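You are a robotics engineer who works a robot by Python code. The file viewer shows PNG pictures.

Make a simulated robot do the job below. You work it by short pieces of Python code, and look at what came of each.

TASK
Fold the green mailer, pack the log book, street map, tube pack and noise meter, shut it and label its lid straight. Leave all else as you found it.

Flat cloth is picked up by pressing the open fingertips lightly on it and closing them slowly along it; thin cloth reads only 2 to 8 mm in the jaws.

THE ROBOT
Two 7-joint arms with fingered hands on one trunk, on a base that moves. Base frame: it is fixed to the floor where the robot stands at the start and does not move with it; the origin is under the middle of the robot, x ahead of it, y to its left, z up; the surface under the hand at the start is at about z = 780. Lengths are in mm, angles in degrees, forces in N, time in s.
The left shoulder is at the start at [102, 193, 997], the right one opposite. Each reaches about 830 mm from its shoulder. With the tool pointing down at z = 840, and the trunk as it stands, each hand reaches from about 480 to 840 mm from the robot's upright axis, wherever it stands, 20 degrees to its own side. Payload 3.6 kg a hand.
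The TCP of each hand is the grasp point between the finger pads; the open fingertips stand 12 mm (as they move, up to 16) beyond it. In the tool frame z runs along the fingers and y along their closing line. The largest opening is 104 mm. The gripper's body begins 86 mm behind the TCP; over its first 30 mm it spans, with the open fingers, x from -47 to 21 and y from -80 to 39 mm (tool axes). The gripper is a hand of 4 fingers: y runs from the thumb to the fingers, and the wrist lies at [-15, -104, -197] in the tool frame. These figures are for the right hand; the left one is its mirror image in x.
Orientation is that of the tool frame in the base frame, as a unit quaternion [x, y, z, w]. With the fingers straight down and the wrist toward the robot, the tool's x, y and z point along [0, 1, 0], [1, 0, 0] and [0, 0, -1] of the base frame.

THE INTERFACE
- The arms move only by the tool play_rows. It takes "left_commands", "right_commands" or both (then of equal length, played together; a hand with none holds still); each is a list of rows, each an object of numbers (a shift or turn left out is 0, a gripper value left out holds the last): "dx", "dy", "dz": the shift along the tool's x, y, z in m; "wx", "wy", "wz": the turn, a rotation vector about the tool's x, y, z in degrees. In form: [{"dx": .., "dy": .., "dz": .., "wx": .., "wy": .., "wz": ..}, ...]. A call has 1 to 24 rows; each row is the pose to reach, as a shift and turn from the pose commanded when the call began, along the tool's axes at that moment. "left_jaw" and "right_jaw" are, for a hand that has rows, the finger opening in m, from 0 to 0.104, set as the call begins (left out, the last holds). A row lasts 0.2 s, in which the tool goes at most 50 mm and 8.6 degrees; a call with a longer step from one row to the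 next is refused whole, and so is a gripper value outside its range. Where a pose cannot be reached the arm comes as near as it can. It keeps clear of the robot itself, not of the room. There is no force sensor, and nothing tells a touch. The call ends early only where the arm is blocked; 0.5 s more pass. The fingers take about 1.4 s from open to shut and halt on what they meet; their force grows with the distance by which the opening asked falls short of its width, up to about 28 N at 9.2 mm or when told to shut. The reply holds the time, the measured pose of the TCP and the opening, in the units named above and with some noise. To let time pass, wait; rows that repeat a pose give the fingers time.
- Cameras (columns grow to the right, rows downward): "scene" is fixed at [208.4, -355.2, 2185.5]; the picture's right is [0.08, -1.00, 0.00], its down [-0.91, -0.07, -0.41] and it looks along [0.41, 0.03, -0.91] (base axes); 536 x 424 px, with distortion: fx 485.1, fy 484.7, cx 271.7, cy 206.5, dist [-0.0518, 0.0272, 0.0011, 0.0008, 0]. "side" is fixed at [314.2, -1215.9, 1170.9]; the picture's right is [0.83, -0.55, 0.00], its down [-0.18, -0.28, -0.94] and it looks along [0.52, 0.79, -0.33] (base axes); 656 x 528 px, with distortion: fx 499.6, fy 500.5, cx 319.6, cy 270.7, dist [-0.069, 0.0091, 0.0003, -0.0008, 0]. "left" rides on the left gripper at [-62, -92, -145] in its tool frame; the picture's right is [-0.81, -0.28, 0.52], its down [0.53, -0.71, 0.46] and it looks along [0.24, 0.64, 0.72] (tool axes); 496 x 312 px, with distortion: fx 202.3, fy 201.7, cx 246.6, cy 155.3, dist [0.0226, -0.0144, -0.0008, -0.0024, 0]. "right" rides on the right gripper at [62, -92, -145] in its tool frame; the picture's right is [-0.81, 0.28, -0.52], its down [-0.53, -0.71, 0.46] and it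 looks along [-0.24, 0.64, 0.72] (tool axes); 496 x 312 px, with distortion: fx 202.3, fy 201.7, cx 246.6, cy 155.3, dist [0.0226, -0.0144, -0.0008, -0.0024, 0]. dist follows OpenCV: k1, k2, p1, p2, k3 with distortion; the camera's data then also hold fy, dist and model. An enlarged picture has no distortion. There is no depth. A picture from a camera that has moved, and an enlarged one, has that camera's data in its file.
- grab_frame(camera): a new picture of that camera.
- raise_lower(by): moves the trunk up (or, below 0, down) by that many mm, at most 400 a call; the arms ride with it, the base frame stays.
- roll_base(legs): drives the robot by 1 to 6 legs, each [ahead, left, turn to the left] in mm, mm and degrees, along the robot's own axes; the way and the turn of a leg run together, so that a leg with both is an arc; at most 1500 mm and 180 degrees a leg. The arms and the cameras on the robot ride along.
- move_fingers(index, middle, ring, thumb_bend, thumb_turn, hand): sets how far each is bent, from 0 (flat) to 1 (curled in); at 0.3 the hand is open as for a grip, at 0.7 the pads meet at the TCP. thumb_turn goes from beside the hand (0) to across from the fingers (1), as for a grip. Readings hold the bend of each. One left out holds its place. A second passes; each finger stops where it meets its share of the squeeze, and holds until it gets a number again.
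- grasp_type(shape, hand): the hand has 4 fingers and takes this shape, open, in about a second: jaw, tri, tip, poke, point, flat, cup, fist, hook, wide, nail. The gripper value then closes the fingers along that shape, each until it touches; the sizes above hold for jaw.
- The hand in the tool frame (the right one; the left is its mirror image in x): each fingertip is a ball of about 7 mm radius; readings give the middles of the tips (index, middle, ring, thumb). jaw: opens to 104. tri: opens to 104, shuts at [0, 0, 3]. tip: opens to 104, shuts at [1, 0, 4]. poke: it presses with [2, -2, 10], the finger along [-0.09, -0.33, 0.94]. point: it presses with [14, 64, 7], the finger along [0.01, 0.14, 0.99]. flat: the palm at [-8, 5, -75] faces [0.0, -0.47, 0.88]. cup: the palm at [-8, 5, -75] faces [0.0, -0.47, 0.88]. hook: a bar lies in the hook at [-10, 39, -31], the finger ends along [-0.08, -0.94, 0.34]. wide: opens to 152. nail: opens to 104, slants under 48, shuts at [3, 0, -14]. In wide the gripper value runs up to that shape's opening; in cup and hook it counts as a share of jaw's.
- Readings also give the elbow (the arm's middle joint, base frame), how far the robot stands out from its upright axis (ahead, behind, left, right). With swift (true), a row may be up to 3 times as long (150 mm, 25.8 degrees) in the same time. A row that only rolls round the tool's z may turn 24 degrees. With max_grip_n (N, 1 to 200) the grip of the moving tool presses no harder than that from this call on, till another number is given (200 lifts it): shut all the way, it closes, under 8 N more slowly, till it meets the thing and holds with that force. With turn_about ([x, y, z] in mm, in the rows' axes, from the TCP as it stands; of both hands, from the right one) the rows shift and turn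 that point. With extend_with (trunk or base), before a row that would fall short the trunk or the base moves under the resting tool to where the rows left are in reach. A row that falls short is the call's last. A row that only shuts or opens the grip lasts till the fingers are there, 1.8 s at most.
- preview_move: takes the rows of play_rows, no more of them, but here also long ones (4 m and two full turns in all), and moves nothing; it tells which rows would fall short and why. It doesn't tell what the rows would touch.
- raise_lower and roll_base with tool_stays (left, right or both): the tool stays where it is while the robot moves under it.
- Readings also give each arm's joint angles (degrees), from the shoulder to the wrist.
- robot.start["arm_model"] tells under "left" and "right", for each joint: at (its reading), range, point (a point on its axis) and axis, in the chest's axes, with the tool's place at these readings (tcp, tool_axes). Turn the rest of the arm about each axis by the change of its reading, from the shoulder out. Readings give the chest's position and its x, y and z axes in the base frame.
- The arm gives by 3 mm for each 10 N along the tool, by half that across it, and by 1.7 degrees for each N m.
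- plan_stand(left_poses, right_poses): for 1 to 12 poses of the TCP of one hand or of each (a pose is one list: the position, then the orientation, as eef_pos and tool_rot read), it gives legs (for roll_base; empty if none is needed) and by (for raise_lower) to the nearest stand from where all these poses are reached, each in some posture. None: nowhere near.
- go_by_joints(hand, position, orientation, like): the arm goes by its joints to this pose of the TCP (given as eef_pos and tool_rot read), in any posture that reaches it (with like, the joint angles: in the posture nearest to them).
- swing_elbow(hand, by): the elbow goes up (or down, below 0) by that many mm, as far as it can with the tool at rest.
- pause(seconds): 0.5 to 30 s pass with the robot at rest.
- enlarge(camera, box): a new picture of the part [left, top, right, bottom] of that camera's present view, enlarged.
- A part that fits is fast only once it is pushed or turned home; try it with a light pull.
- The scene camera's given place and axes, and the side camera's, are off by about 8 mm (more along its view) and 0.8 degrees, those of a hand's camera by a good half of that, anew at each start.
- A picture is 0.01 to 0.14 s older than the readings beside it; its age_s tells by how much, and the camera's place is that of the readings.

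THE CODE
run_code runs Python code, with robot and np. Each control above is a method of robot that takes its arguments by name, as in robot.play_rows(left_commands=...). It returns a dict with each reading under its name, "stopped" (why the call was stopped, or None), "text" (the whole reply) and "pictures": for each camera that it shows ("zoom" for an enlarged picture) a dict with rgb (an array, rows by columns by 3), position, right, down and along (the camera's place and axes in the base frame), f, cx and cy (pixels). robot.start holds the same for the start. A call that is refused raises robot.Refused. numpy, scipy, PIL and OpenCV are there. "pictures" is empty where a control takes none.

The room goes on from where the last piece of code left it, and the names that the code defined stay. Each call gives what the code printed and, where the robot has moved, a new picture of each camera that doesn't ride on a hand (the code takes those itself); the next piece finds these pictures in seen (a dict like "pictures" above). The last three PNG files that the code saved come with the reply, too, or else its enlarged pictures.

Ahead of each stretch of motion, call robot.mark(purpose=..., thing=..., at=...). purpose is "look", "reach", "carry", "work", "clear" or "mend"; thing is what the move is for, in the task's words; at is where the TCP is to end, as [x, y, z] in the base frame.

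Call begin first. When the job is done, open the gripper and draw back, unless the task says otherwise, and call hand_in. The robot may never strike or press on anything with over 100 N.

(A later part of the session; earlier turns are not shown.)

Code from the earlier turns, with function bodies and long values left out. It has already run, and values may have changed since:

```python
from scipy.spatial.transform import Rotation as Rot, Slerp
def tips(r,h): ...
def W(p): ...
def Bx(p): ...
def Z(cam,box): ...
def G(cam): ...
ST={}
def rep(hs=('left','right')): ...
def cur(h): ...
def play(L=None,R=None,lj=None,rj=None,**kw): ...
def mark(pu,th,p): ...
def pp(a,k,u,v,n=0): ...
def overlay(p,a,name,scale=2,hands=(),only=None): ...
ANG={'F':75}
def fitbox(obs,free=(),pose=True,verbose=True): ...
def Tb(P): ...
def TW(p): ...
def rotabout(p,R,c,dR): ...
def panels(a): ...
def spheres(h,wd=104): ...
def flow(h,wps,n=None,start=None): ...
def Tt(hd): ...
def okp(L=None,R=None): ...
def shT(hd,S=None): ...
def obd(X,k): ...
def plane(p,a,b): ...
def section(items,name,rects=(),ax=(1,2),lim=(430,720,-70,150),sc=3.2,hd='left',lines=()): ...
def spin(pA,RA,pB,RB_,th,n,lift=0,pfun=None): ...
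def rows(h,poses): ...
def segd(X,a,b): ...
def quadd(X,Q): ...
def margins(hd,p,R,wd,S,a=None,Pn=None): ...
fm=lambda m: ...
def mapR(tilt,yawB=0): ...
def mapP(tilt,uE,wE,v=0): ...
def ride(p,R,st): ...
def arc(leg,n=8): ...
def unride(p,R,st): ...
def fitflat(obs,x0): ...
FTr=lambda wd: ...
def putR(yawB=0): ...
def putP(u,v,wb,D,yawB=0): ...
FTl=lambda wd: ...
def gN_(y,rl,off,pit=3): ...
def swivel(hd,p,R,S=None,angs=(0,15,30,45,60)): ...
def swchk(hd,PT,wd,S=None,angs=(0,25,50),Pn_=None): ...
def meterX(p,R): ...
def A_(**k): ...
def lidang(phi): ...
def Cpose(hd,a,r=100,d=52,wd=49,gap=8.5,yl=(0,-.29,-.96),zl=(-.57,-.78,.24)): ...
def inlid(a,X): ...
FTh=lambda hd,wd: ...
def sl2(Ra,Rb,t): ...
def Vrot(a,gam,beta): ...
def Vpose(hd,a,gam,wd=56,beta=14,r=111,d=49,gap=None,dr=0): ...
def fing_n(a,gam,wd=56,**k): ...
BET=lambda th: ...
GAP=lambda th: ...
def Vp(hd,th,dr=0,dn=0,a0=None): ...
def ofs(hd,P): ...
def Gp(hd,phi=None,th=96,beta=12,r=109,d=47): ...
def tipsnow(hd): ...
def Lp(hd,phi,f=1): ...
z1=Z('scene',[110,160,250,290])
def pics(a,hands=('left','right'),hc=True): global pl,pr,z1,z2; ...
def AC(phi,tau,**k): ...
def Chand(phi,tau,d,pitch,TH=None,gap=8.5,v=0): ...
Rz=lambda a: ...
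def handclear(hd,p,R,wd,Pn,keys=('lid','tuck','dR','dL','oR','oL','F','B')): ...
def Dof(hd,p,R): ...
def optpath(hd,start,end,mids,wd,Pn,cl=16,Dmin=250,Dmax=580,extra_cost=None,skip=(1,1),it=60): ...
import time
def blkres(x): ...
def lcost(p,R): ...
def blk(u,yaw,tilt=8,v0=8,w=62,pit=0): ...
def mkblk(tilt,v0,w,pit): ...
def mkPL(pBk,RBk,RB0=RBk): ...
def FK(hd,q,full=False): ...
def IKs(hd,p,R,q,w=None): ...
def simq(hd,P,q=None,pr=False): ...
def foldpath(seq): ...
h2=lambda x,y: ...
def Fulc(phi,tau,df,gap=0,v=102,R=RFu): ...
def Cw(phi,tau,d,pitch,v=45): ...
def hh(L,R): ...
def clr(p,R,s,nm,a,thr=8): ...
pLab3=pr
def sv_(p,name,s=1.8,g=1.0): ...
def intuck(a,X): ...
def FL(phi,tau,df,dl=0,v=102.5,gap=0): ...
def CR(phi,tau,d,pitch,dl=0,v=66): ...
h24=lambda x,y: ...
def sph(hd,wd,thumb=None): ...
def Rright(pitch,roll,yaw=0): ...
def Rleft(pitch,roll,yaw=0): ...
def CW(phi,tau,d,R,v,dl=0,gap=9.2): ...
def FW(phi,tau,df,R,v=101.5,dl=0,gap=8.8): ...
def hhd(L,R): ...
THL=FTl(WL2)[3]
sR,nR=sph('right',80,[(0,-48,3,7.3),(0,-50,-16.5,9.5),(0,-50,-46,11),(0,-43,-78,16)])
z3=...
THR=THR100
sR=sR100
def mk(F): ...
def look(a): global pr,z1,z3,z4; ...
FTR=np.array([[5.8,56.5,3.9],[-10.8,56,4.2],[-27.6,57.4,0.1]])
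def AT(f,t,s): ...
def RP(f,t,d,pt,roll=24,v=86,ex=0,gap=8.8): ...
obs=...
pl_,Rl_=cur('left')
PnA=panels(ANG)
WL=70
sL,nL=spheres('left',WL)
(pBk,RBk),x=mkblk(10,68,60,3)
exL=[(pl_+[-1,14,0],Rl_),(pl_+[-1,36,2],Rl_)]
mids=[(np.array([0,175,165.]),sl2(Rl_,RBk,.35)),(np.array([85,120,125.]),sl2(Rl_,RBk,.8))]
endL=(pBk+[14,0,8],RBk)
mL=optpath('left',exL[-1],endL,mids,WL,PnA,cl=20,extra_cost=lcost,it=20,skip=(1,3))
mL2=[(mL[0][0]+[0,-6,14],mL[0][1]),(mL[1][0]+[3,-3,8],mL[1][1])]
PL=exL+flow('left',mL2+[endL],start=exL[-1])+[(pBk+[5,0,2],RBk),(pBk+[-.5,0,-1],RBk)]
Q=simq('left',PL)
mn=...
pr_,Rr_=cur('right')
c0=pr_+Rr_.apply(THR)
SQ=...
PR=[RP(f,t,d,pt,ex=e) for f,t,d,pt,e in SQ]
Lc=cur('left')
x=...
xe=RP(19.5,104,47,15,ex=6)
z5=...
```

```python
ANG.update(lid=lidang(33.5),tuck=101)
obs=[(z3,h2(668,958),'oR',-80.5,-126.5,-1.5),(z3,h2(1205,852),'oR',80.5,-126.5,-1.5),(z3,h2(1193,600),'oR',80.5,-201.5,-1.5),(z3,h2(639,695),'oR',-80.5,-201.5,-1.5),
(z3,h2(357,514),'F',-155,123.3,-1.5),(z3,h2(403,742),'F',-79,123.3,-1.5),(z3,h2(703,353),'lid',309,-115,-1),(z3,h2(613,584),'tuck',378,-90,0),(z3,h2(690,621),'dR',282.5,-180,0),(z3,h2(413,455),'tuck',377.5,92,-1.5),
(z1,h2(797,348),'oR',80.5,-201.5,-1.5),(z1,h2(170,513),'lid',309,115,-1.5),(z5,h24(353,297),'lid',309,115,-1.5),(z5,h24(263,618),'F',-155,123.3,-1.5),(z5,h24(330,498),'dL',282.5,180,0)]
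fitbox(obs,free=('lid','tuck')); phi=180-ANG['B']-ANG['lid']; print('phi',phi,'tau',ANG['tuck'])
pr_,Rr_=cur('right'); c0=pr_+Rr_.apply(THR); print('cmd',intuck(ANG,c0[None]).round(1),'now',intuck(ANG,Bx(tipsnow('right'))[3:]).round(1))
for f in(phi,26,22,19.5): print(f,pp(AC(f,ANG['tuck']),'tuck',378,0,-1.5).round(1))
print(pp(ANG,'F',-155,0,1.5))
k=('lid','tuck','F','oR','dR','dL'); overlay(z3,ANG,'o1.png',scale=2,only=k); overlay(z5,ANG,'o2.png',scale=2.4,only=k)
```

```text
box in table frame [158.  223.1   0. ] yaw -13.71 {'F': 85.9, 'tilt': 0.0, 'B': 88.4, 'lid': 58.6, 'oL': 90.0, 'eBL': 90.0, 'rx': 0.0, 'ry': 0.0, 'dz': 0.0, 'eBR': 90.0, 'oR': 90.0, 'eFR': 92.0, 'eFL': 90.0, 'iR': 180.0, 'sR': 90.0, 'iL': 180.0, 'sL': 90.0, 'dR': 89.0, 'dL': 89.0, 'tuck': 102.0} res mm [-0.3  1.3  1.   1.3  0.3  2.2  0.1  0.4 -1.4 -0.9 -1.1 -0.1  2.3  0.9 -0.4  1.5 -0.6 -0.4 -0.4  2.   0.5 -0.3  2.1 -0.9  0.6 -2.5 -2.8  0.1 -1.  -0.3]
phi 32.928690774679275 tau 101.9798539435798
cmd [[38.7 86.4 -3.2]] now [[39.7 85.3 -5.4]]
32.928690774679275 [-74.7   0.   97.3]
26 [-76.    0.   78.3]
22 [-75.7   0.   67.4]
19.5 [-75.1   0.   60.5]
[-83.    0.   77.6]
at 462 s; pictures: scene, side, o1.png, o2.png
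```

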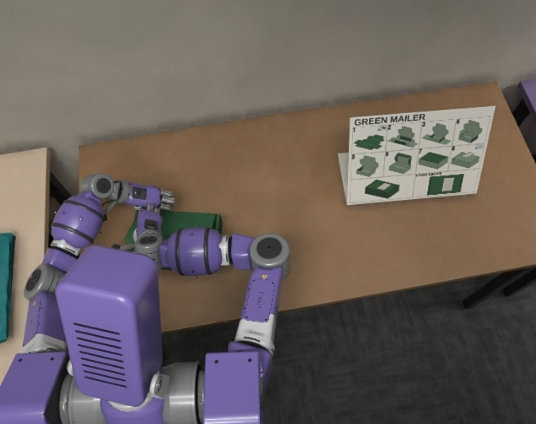

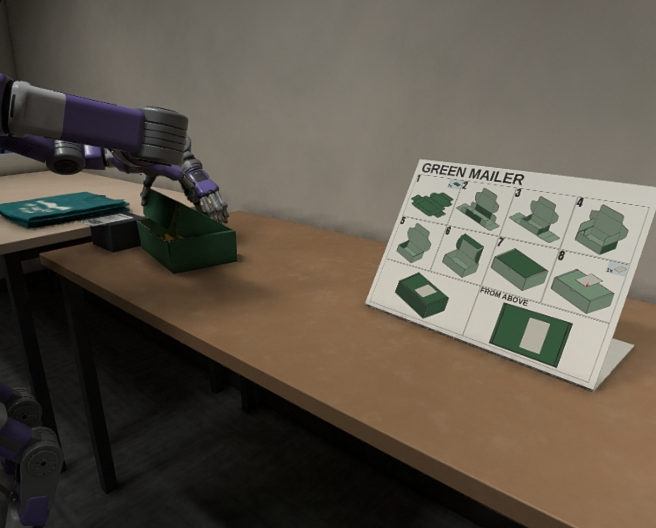

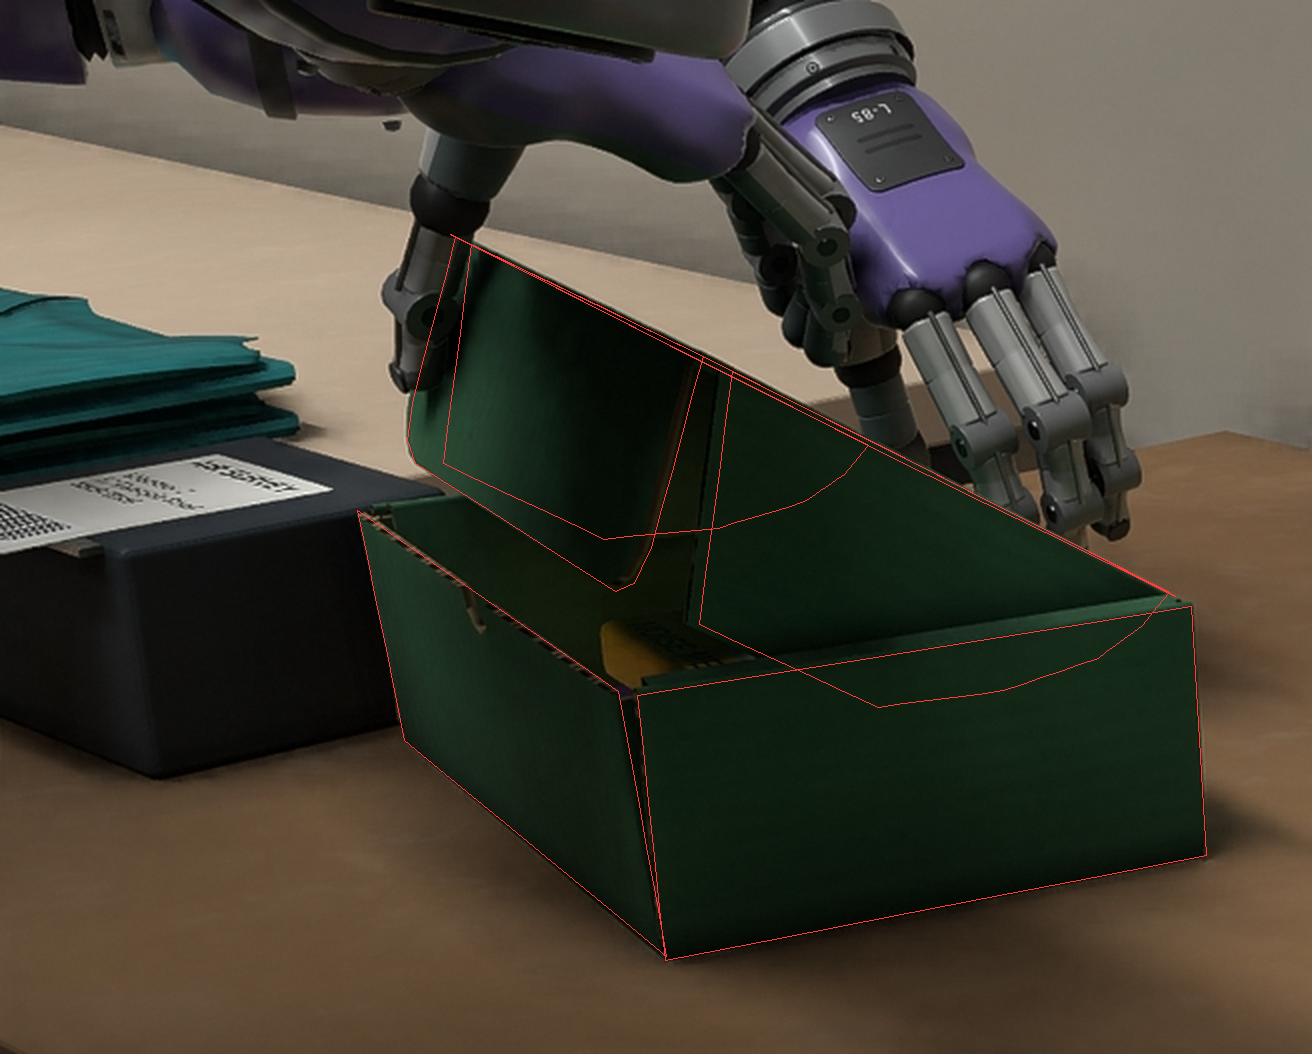

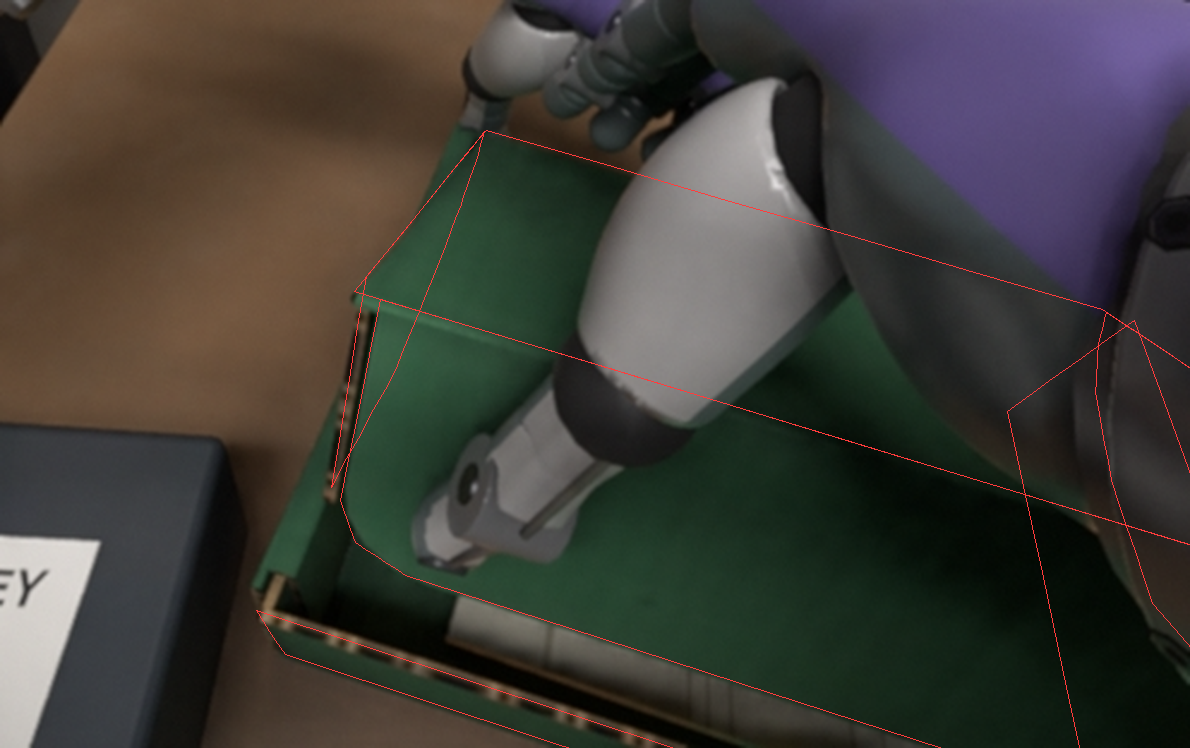

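```python
ANG.update(lid=lidang(33),tuck=102)
HGn=pp(ANG,'lid',154.5,0,0); print(HGn)
pr_,Rr_=cur('right'); errR=Bx(ST['right_eef_pos'])-pr_; print(errR, inlid(ANG,Bx(tips(ST,'right'))).round(1))
Ry=lambda a:Rot.from_euler('y',a,degrees=True)
def low(f,rel):
    c=pr_+Rr_.apply(THR); p,R=rotabout(pr_,Rr_,c,Ry(rel)); return rotabout(p,R,HGn,Ry(-(33-f)))
LS=[(30.5,1.2),(28,2.6),(25.5,4),(23,5),(20.5,5.5),(18.5,5.5)]
PR=[low(f,rel) for f,rel in LS]; Lc=cur('left')
for (f,rel),x in zip(LS,PR):
    print(f,x[0].round(1),inlid(AC(f,102),x[0]+errR+x[1].apply(FTR))[:,[0,2]].round(1).tolist(),(x[0]+errR+x[1].apply(THR)).round(1),hh(Lc,(x[0]+errR,x[1])))
print(hh(Lc,(pr_+errR,Rr_))); okp(R=PR)
```

```text
[81.   0.  77.2]
[-4.2  1.5 -0.5] [[ 62.5  89.7 -29.4]
 [ 58.1  74.7 -22.6]
 [ 56.3  58.2 -20.2]
 [155.2  88.3  40.4]]
30.5 [-10.4  83.4 127.7] [[61.5, -27.1], [58.1, -20.9], [55.5, -19.0]] [-71.7  87.8 119.1] palm/md1:8
28 [-12.3  83.4 122.3] [[59.9, -25.0], [56.7, -18.7], [54.2, -16.7]] [-73.4  87.8 112.6] palm/md1:11
25.5 [-13.9  83.4 116.8] [[58.5, -22.9], [55.4, -16.5], [52.9, -14.5]] [-74.8  87.8 106. ] palm/md1:14
23 [-15.3  83.4 111.6] [[57.5, -21.4], [54.5, -15.0], [52.1, -12.9]] [-76.   87.8  99.4] palm/md1:18
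20.5 [-16.6  83.4 106.9] [[57.0, -20.7], [54.1, -14.3], [51.7, -12.1]] [-76.8  87.8  92.7] palm/md1:21
18.5 [-17.6  83.4 103.5] [[57.1, -20.8], [54.1, -14.4], [51.7, -12.3]] [-77.3  87.8  87.3] palm/md1:23
palm/md1:4
['every row is in reach']
at 464 s; pictures: scene, side
```

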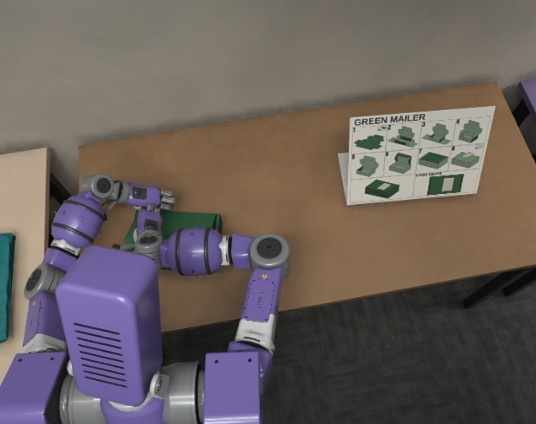

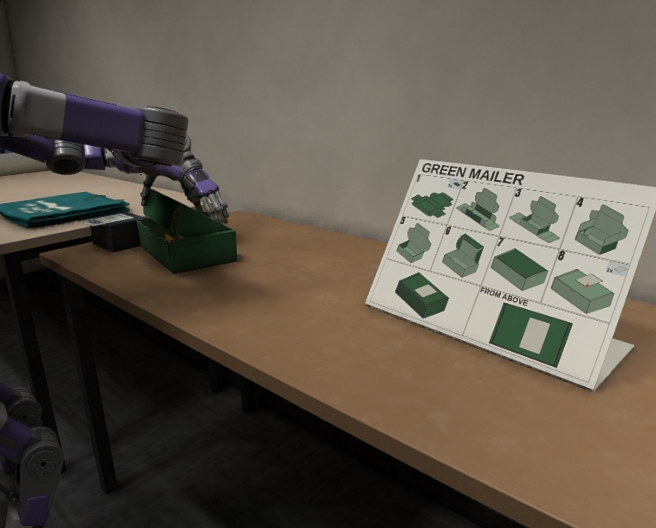

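```python
LS=[(30.5,1.5),(28,3.5),(25.5,5.5),(23,7),(21,7.8),(19.3,7.8)]
PR=[low(f,rel) for f,rel in LS]
print([hh(Lc,(x[0]+errR,x[1])) for x in PR])
if okp(R=PR):
    mark('work','lid of the green mailer',PR[-1][0])
    r=play(R=PR); rep(); look(AC(19.3,102)); z5=Z('right',[130,120,400,312]); sv_(z5,'o2.png',2.4,.7)
```

```text
['palm/md1:8', 'palm/md1:11', 'palm/md1:14', 'palm/md1:18', 'palm/md1:20', 'palm/md1:22']
['every row is in reach']
left tcp [94.8 69.8 58.5] err [ 0.5  0.4 -0.5] rot err [-0.1 -0.1 -0.1] w 67.1 jaw q [ 87.  19. -49.  52.  87. -72. -79.] el [-215.  238.  252.]
   tips [[93.3, 28.2, 56.5], [109.1, 28.4, 59.4], [125.6, 30.6, 65.5], [93.5, 111.2, 53.0]]
right tcp [-19.   84.1 101.1] err [-2.3  0.7 -1.5] rot err [0.  0.3 0.4] w 106.3 wide q [100.  18. -97. 109.  17. -75. 116.] el [-140. -294.  296.]
   tips [[37.4, 89.3, 110.7], [38.3, 74.3, 102.8], [38.9, 57.7, 99.9], [-76.1, 85.0, 89.6]]
t 465.8 base [180.5, -91.5, 7.3] chest [-473.1  -64.   401.1]
at 466 s; pictures: scene, side, o1.png, o3.png, o2.png
```

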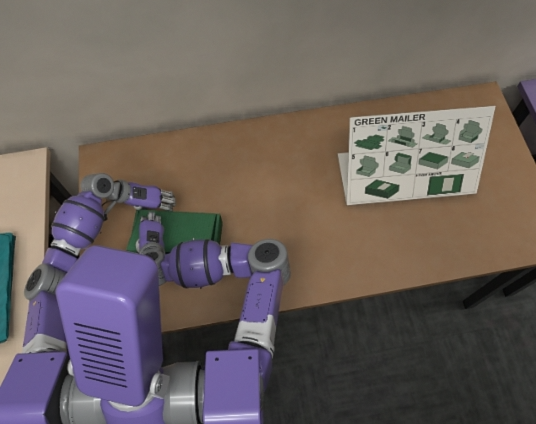

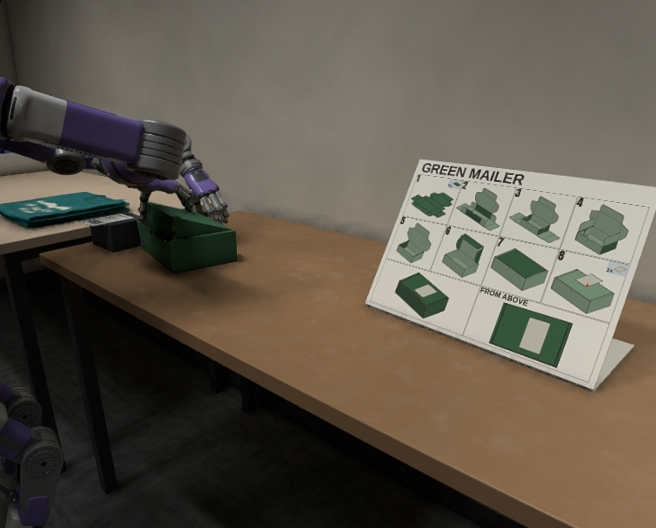

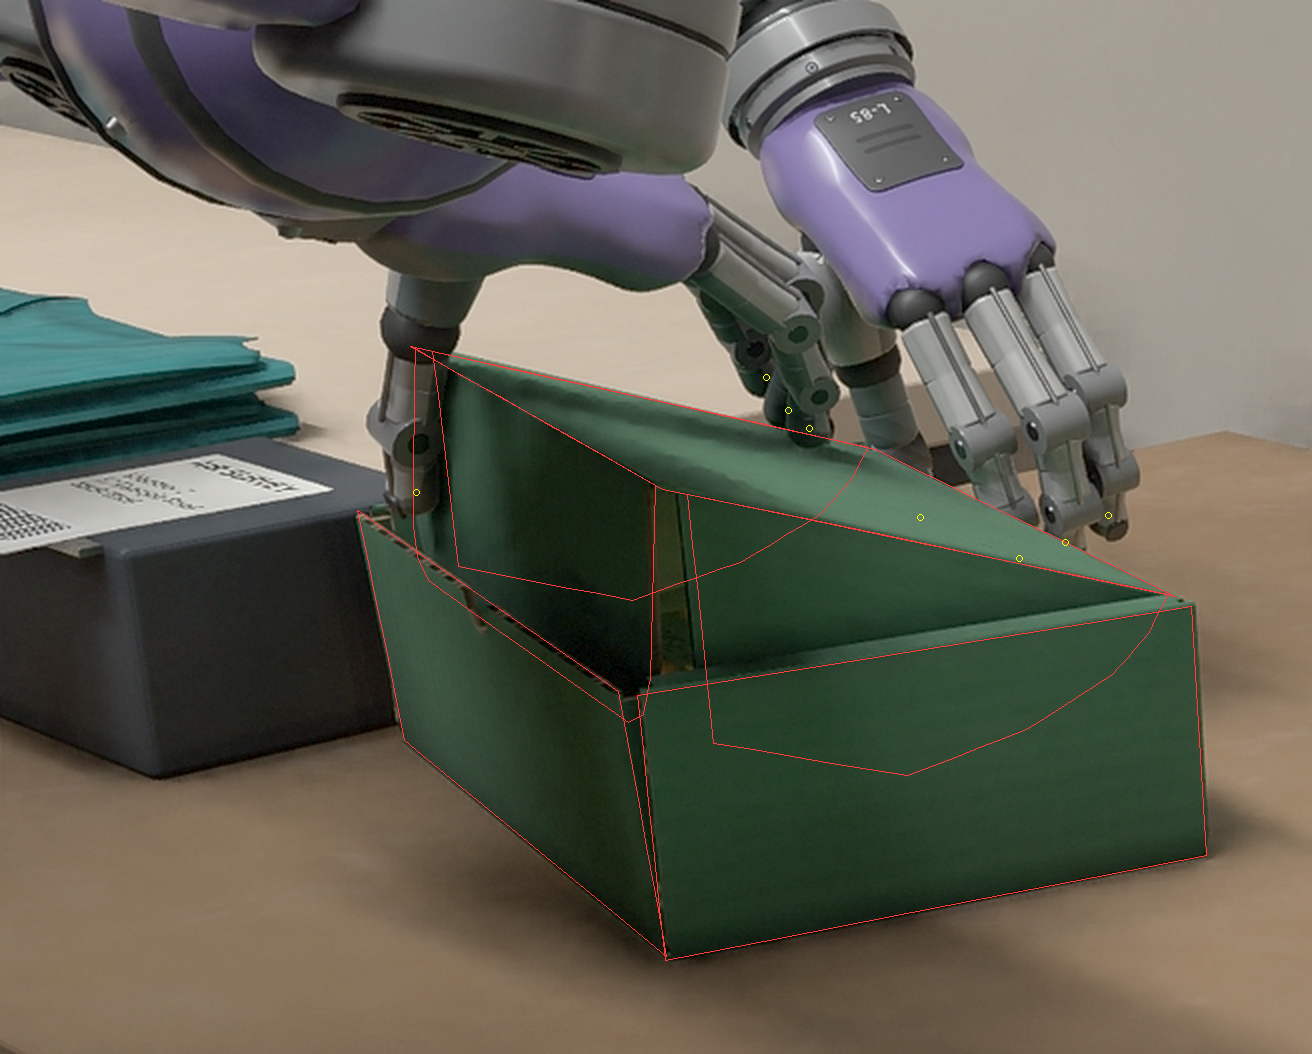

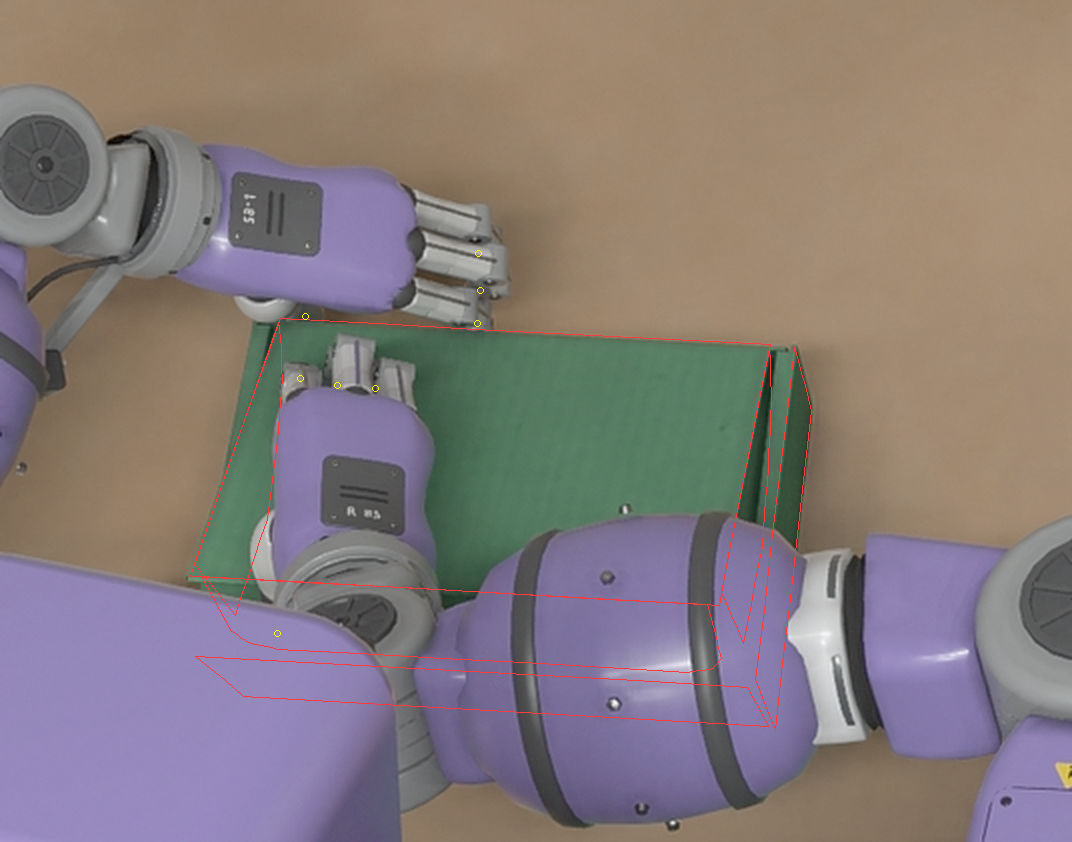

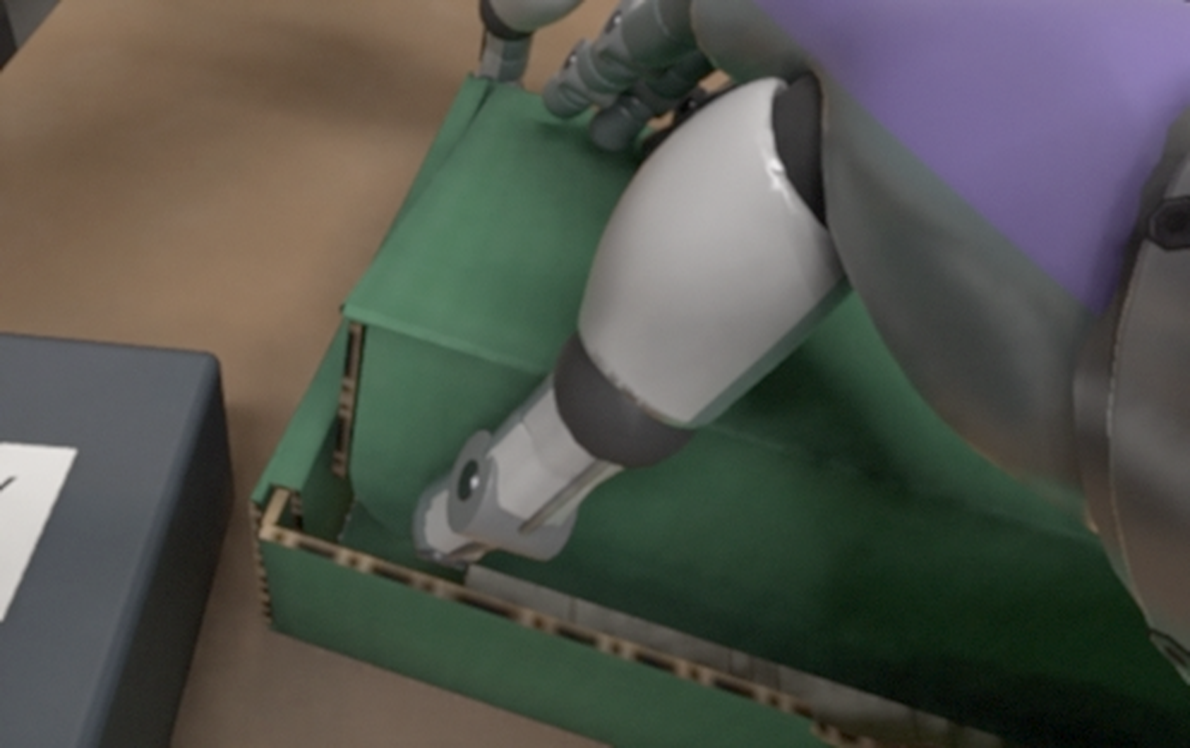

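```python
ANG.update(lid=lidang(19.3),tuck=100)
pr_,Rr_=cur('right'); errR=np.array([-1.5,.5,-1.5])
def onlid(f,r,v,n,R):
    a=AC(f,95); T=panels(a)['lid'][0]; en=T[:3,2]; off=R.apply(FTR); low_=(off@en).max()
    p=pp(a,'lid',154.5+r,v,n)-off[1]; p=p-en*(low_-off[1]@en); return p-errR,R
print(inlid(ANG,pr_+errR+Rr_.apply(FTR)).round(1), np.degrees((Rr_*Rright(0,24).inv()).as_rotvec()))
PS=[(19.3,56,73,-10.5,10.5,24),(19.3,66,68,-11,10,22),(19.3,82,46,-11.5,9,17),(19.3,98,18,-11.5,8,12),(18,106,4,-9.5,7,9),(13.5,107,2,-8.5,6,8),(9,107,2,-8.5,5,8),(4.5,107,2,-8.3,4,8),(1,107,2,-8.1,3,8),(-1.8,107,2,-8,2.5,8)]
PR=[onlid(f,r_,v,n,Rright(pt,ro)) for f,r_,v,n,pt,ro in PS]
for (f,*_),x in zip(PS,PR): print(f,x[0].round(1),(x[0]+errR+x[1].apply(THR)).round(1),clr(x[0]+errR,x[1],sR,nR,AC(f,95),5),hh(Lc,x))
if okp(R=PR):
    mark('work','lid of the green mailer',PR[-1][0])
    r=play(R=PR); rep(); look(AC(-1,88)); z5=Z('right',[60,60,440,312]); sv_(z5,'o2.png',2.4,.7)
```

```text
[[ 51.8  89.1 -16.9]
 [ 49.1  74.1 -10.3]
 [ 46.8  57.1  -8.1]] [  0.1 -10.5  -1.7]
19.3 [-21.8  84.8 108.3] [-79.5  90.9  95.1] lid/rg:1.1 tuck/th:-2.7 palm/md1:22
19.3 [-31.3  79.6 111.6] [-89.1  85.1  98.7] lid/rg:1.6 palm/md1:30
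19.3 [-46.8  57.2 115.9] [-104.8   61.3  103.5] lid/md:4.2 lid/rg:2.1 palm/md1:45
19.3 [-62.2  28.8 120.6] [-120.4   31.8  108.9] lid/md:3.7 lid/rg:3.0 palm/ix0:62
18 [-71.4  14.6 119.5] [-129.8   16.9  108.7] lid/ix:4.1 lid/md:1.6 lid/rg:1.9 palm/ix0:76
13.5 [-75.6  12.4 111.8] [-134.2   14.4  101.9] lid/ix:2.9 lid/md:0.6 lid/rg:1.1 palm/ix0:82
9 [-78.   12.3 104.6] [-136.6   14.1   95.7] lid/ix:2.9 lid/md:0.5 lid/rg:1.0 ix2/ix0:86
4.5 [-79.6  12.2  97.1] [-138.4   13.9   89.2] lid/ix:2.7 lid/md:0.1 lid/rg:0.8 ix2/ix0:88
1 [-80.4  12.   91.4] [-139.3   13.6   84.5] lid/ix:2.4 lid/md:-0.2 lid/rg:0.5 ix2/ix0:90
-1.8 [-80.8  12.   86.5] [-139.7   13.4   80.1] lid/ix:2.3 lid/md:-0.3 lid/rg:0.3 ix2/ix0:92
['every row is in reach']
left tcp [94.8 69.9 58.4] err [ 0.5  0.5 -0.6] rot err [-0.  -0.2 -0.1] w 70.1 jaw q [ 87.  19. -49.  52.  87. -72. -80.] el [-218.  239.  254.]
   tips [[92.2, 27.8, 56.3], [109.2, 28.5, 59.2], [125.6, 30.7, 65.4], [92.9, 112.7, 52.0]]
right tcp [-80.6  10.5  87.1] err [ 0.1 -1.4  0.6] rot err [-0.  -0.6  0.1] w 98.6 wide q [102.  22. -99. 121.  30. -91. 111.] el [-141. -312.  306.]
   tips [[-23.5, 16.4, 88.0], [-22.7, -0.7, 84.6], [-22.6, -16.0, 86.7], [-138.2, 10.2, 82.2]]
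t 468.2 base [180.5, -91.5, 7.3] chest [-473.3  -64.7  402.5]
at 468 s; pictures: scene, side, o1.png, o3.png, o2.png
```

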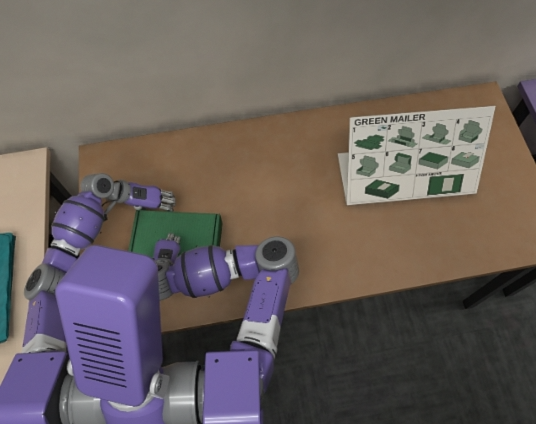

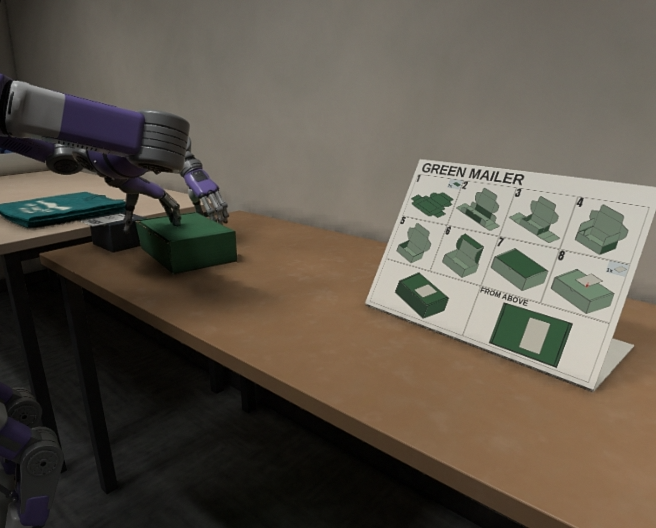

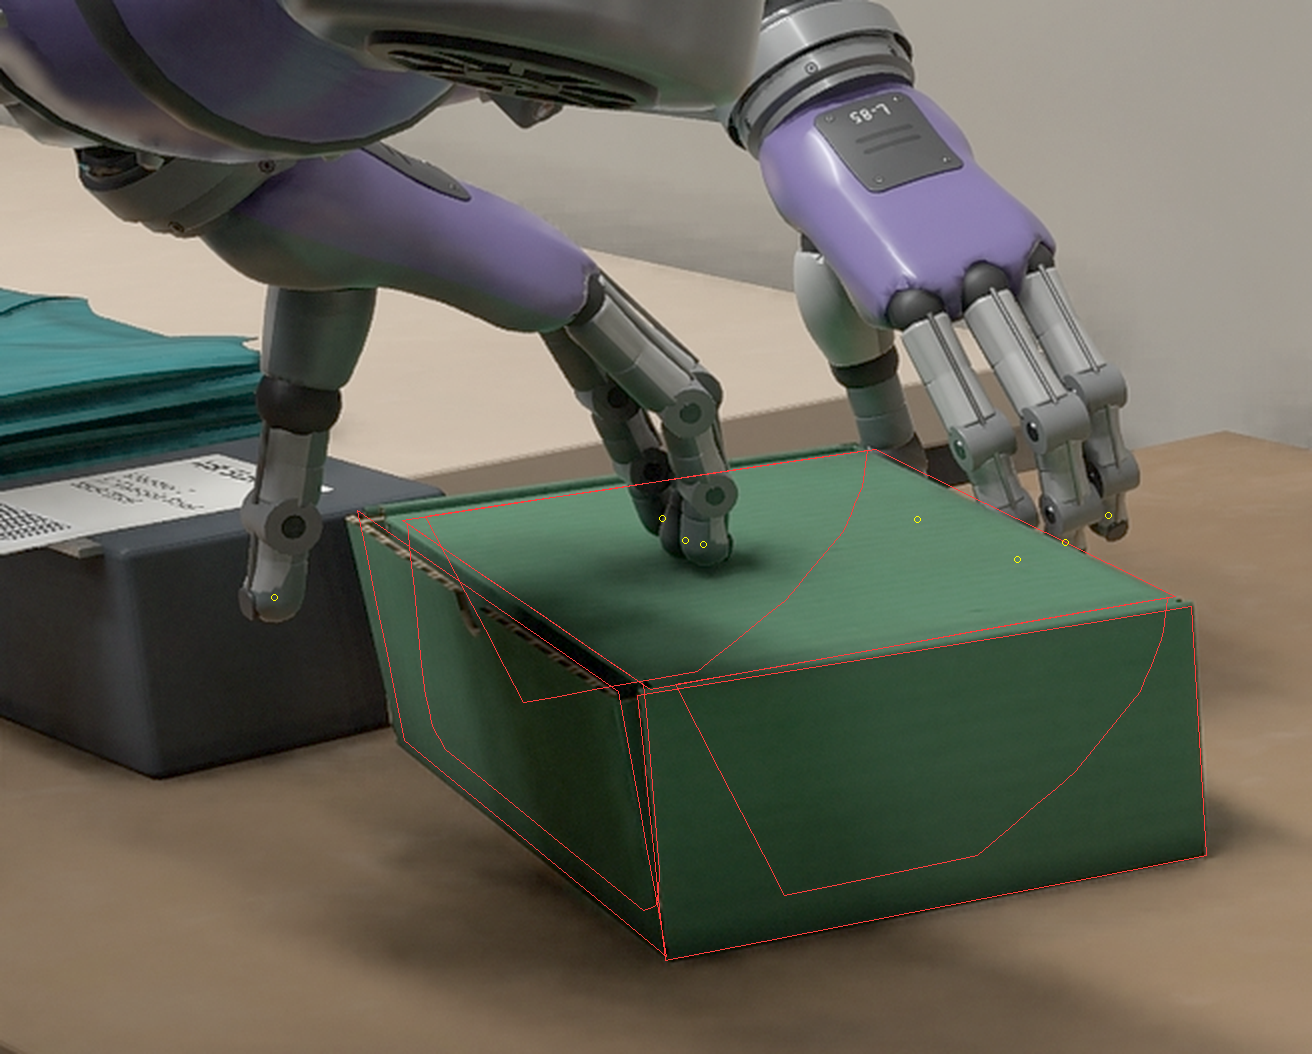

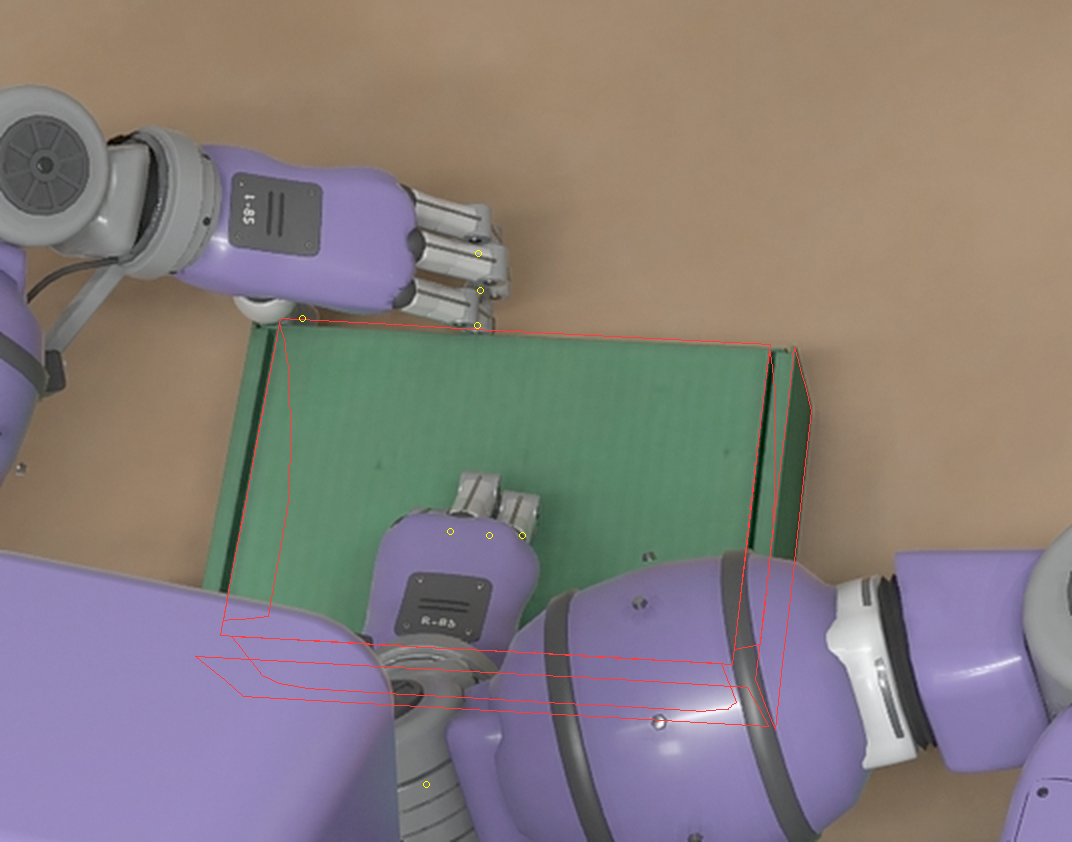

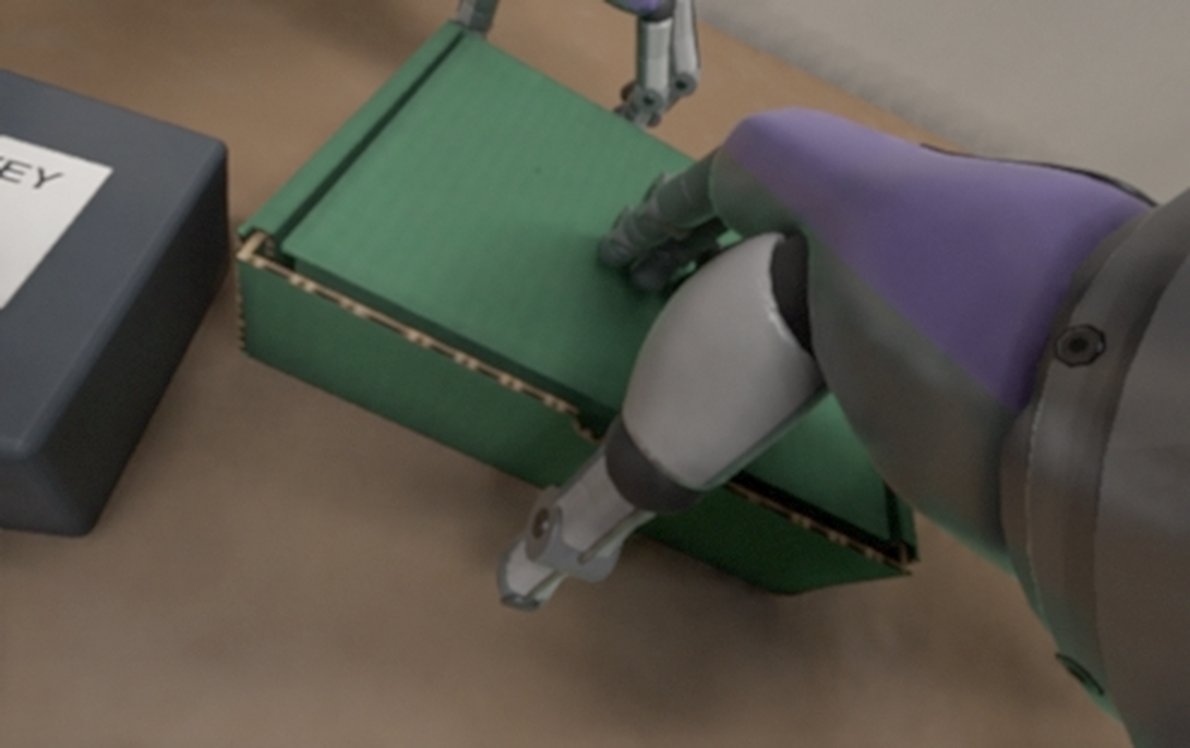

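```python
ANG.update(lid=lidang(-1),tuck=88)
b1=Z('side',[470,280,610,380]); sv_(b1,'o1.png',1.8,.9); b2=Z('side',[540,250,640,325]); sv_(b2,'o2.png',1.8,.9); b3=Z('scene',[405,135,490,205]); sv_(b3,'o3.png',2,.9)
```

```text
at 468 s; pictures: o1.png, o2.png, o3.png
```

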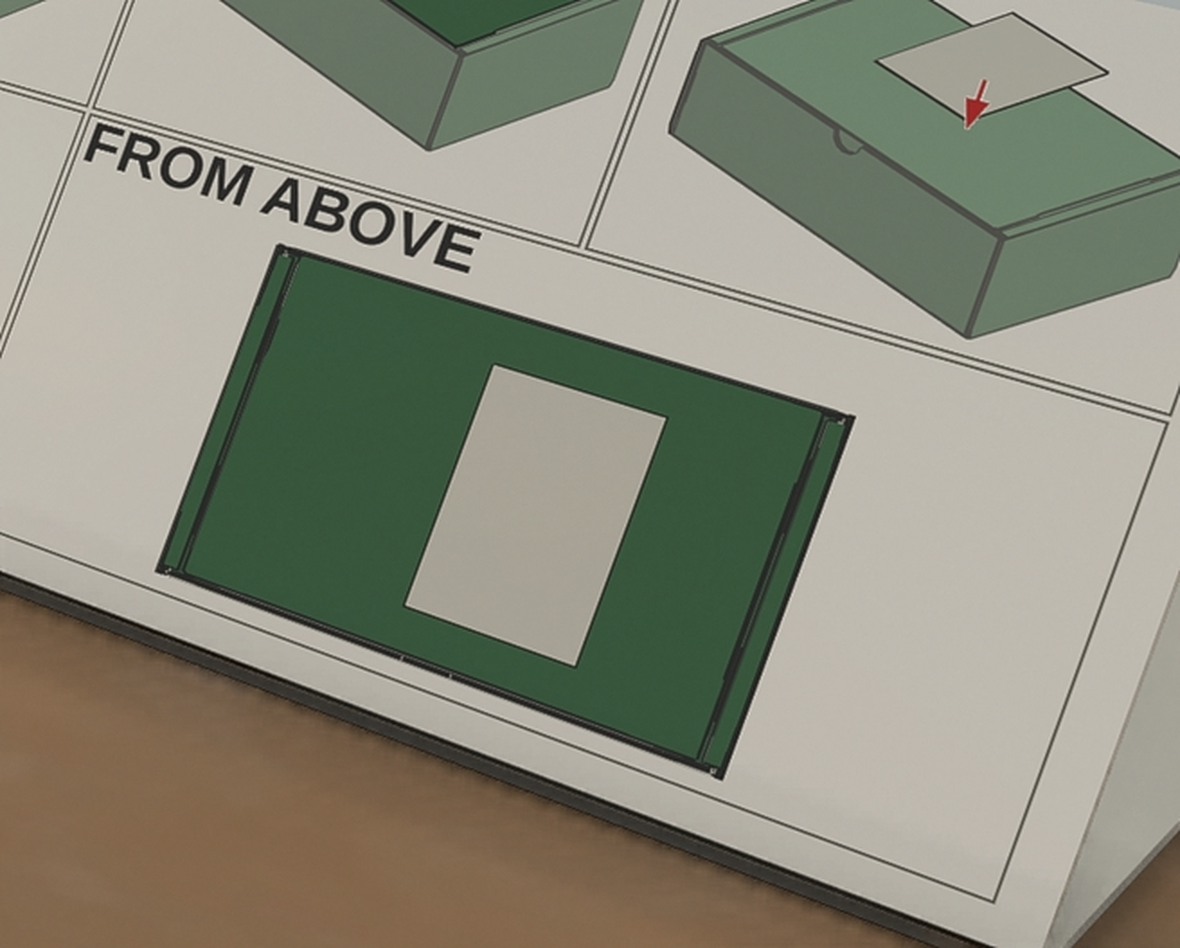

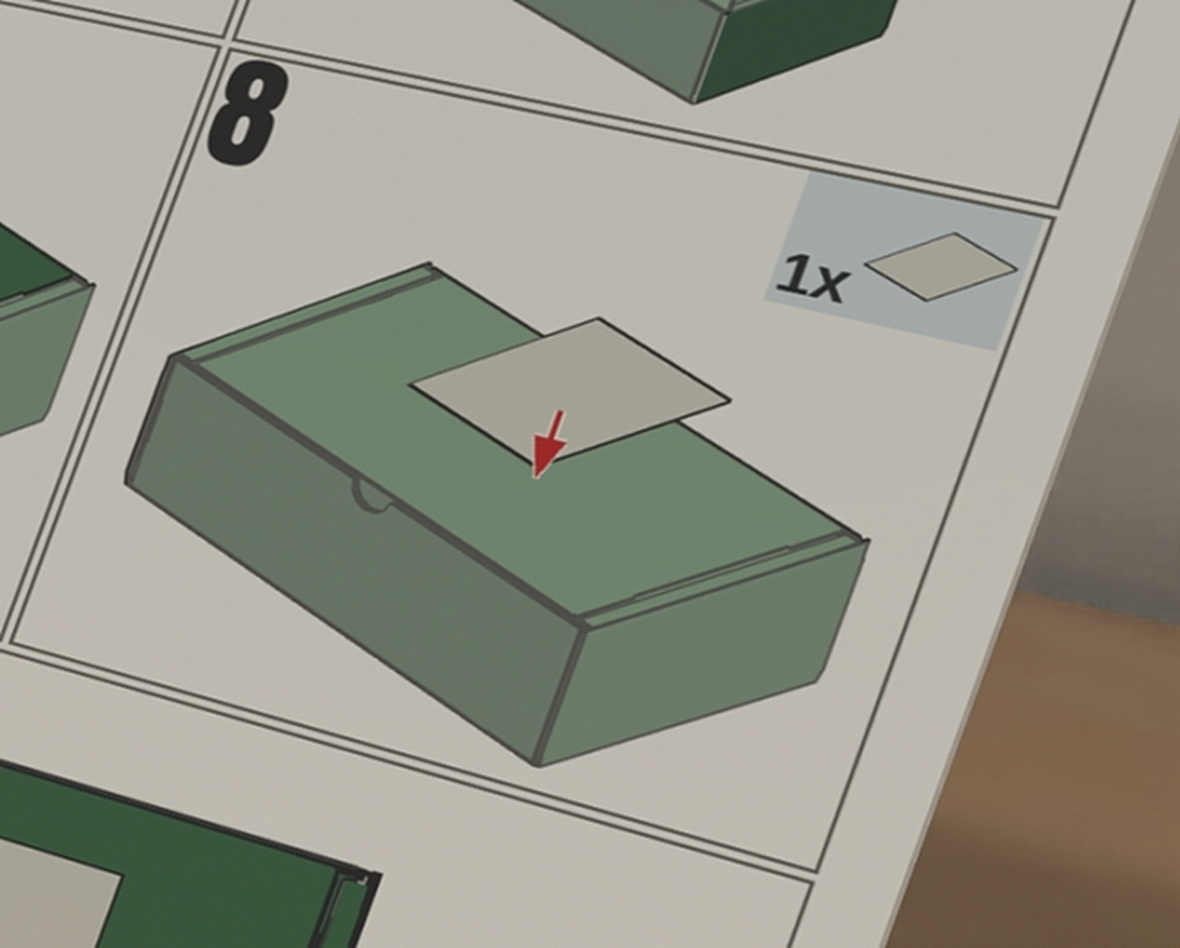

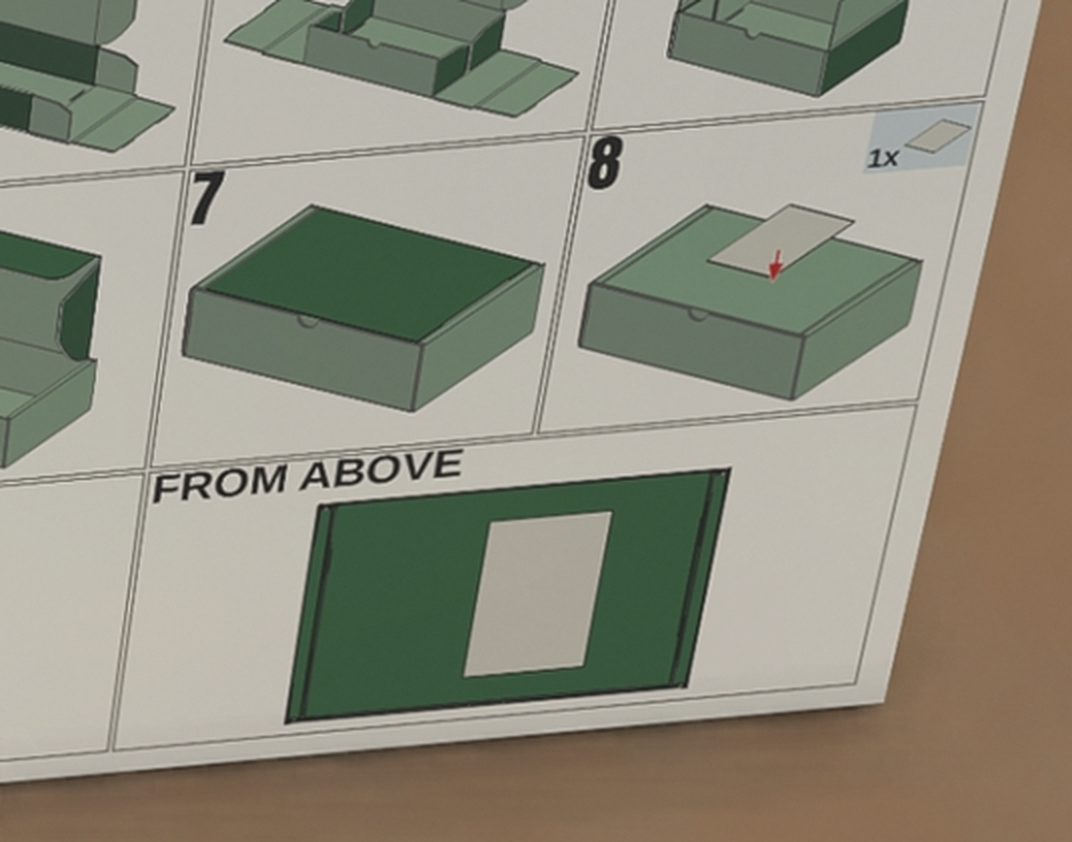

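```python
import cv2
Hm=cv2.getPerspectiveTransform(np.float32([[279,244],[855,417],[722,778],[156,571]]),np.float32([[81.5,128],[81.5,-128],[-81.5,-128],[-81.5,128]]))
Lb=cv2.perspectiveTransform(np.float32([[[493,364],[667,417],[577,667],[404,604]]]),Hm)[0]; print(Lb.round(1),Lb.mean(0))
Hm=cv2.getPerspectiveTransform(np.float32([[319,505],[731,467],[687,686],[285,723]]),np.float32([[81.5,128],[81.5,-128],[-81.5,-128],[-81.5,128]]))
Lb=cv2.perspectiveTransform(np.float32([[[490,522],[612,511],[584,666],[464,678]]]),Hm)[0]; print(Lb.round(1),Lb.mean(0))
zs=Z('side',[80,195,150,255]); sv_(zs,'o1.png',1.8,.65); prL=G('right'); zr=Z('right',[0,60,200,250]); sv_(zr,'o2.png',2.4,.7); sv_(pLab3,'o3.png',2.4,.8)
```

```text
[[ 57.4  18.6]
 [ 57.8 -57.8]
 [-57.9 -58.9]
 [-57.3  18.4]] [  0.  -19.9]
[[ 57.2  18.1]
 [ 57.  -58. ]
 [-58.7 -58.8]
 [-59.4  17.2]] [ -1.  -20.4]
at 468 s; pictures: o1.png, o2.png, o3.png
```

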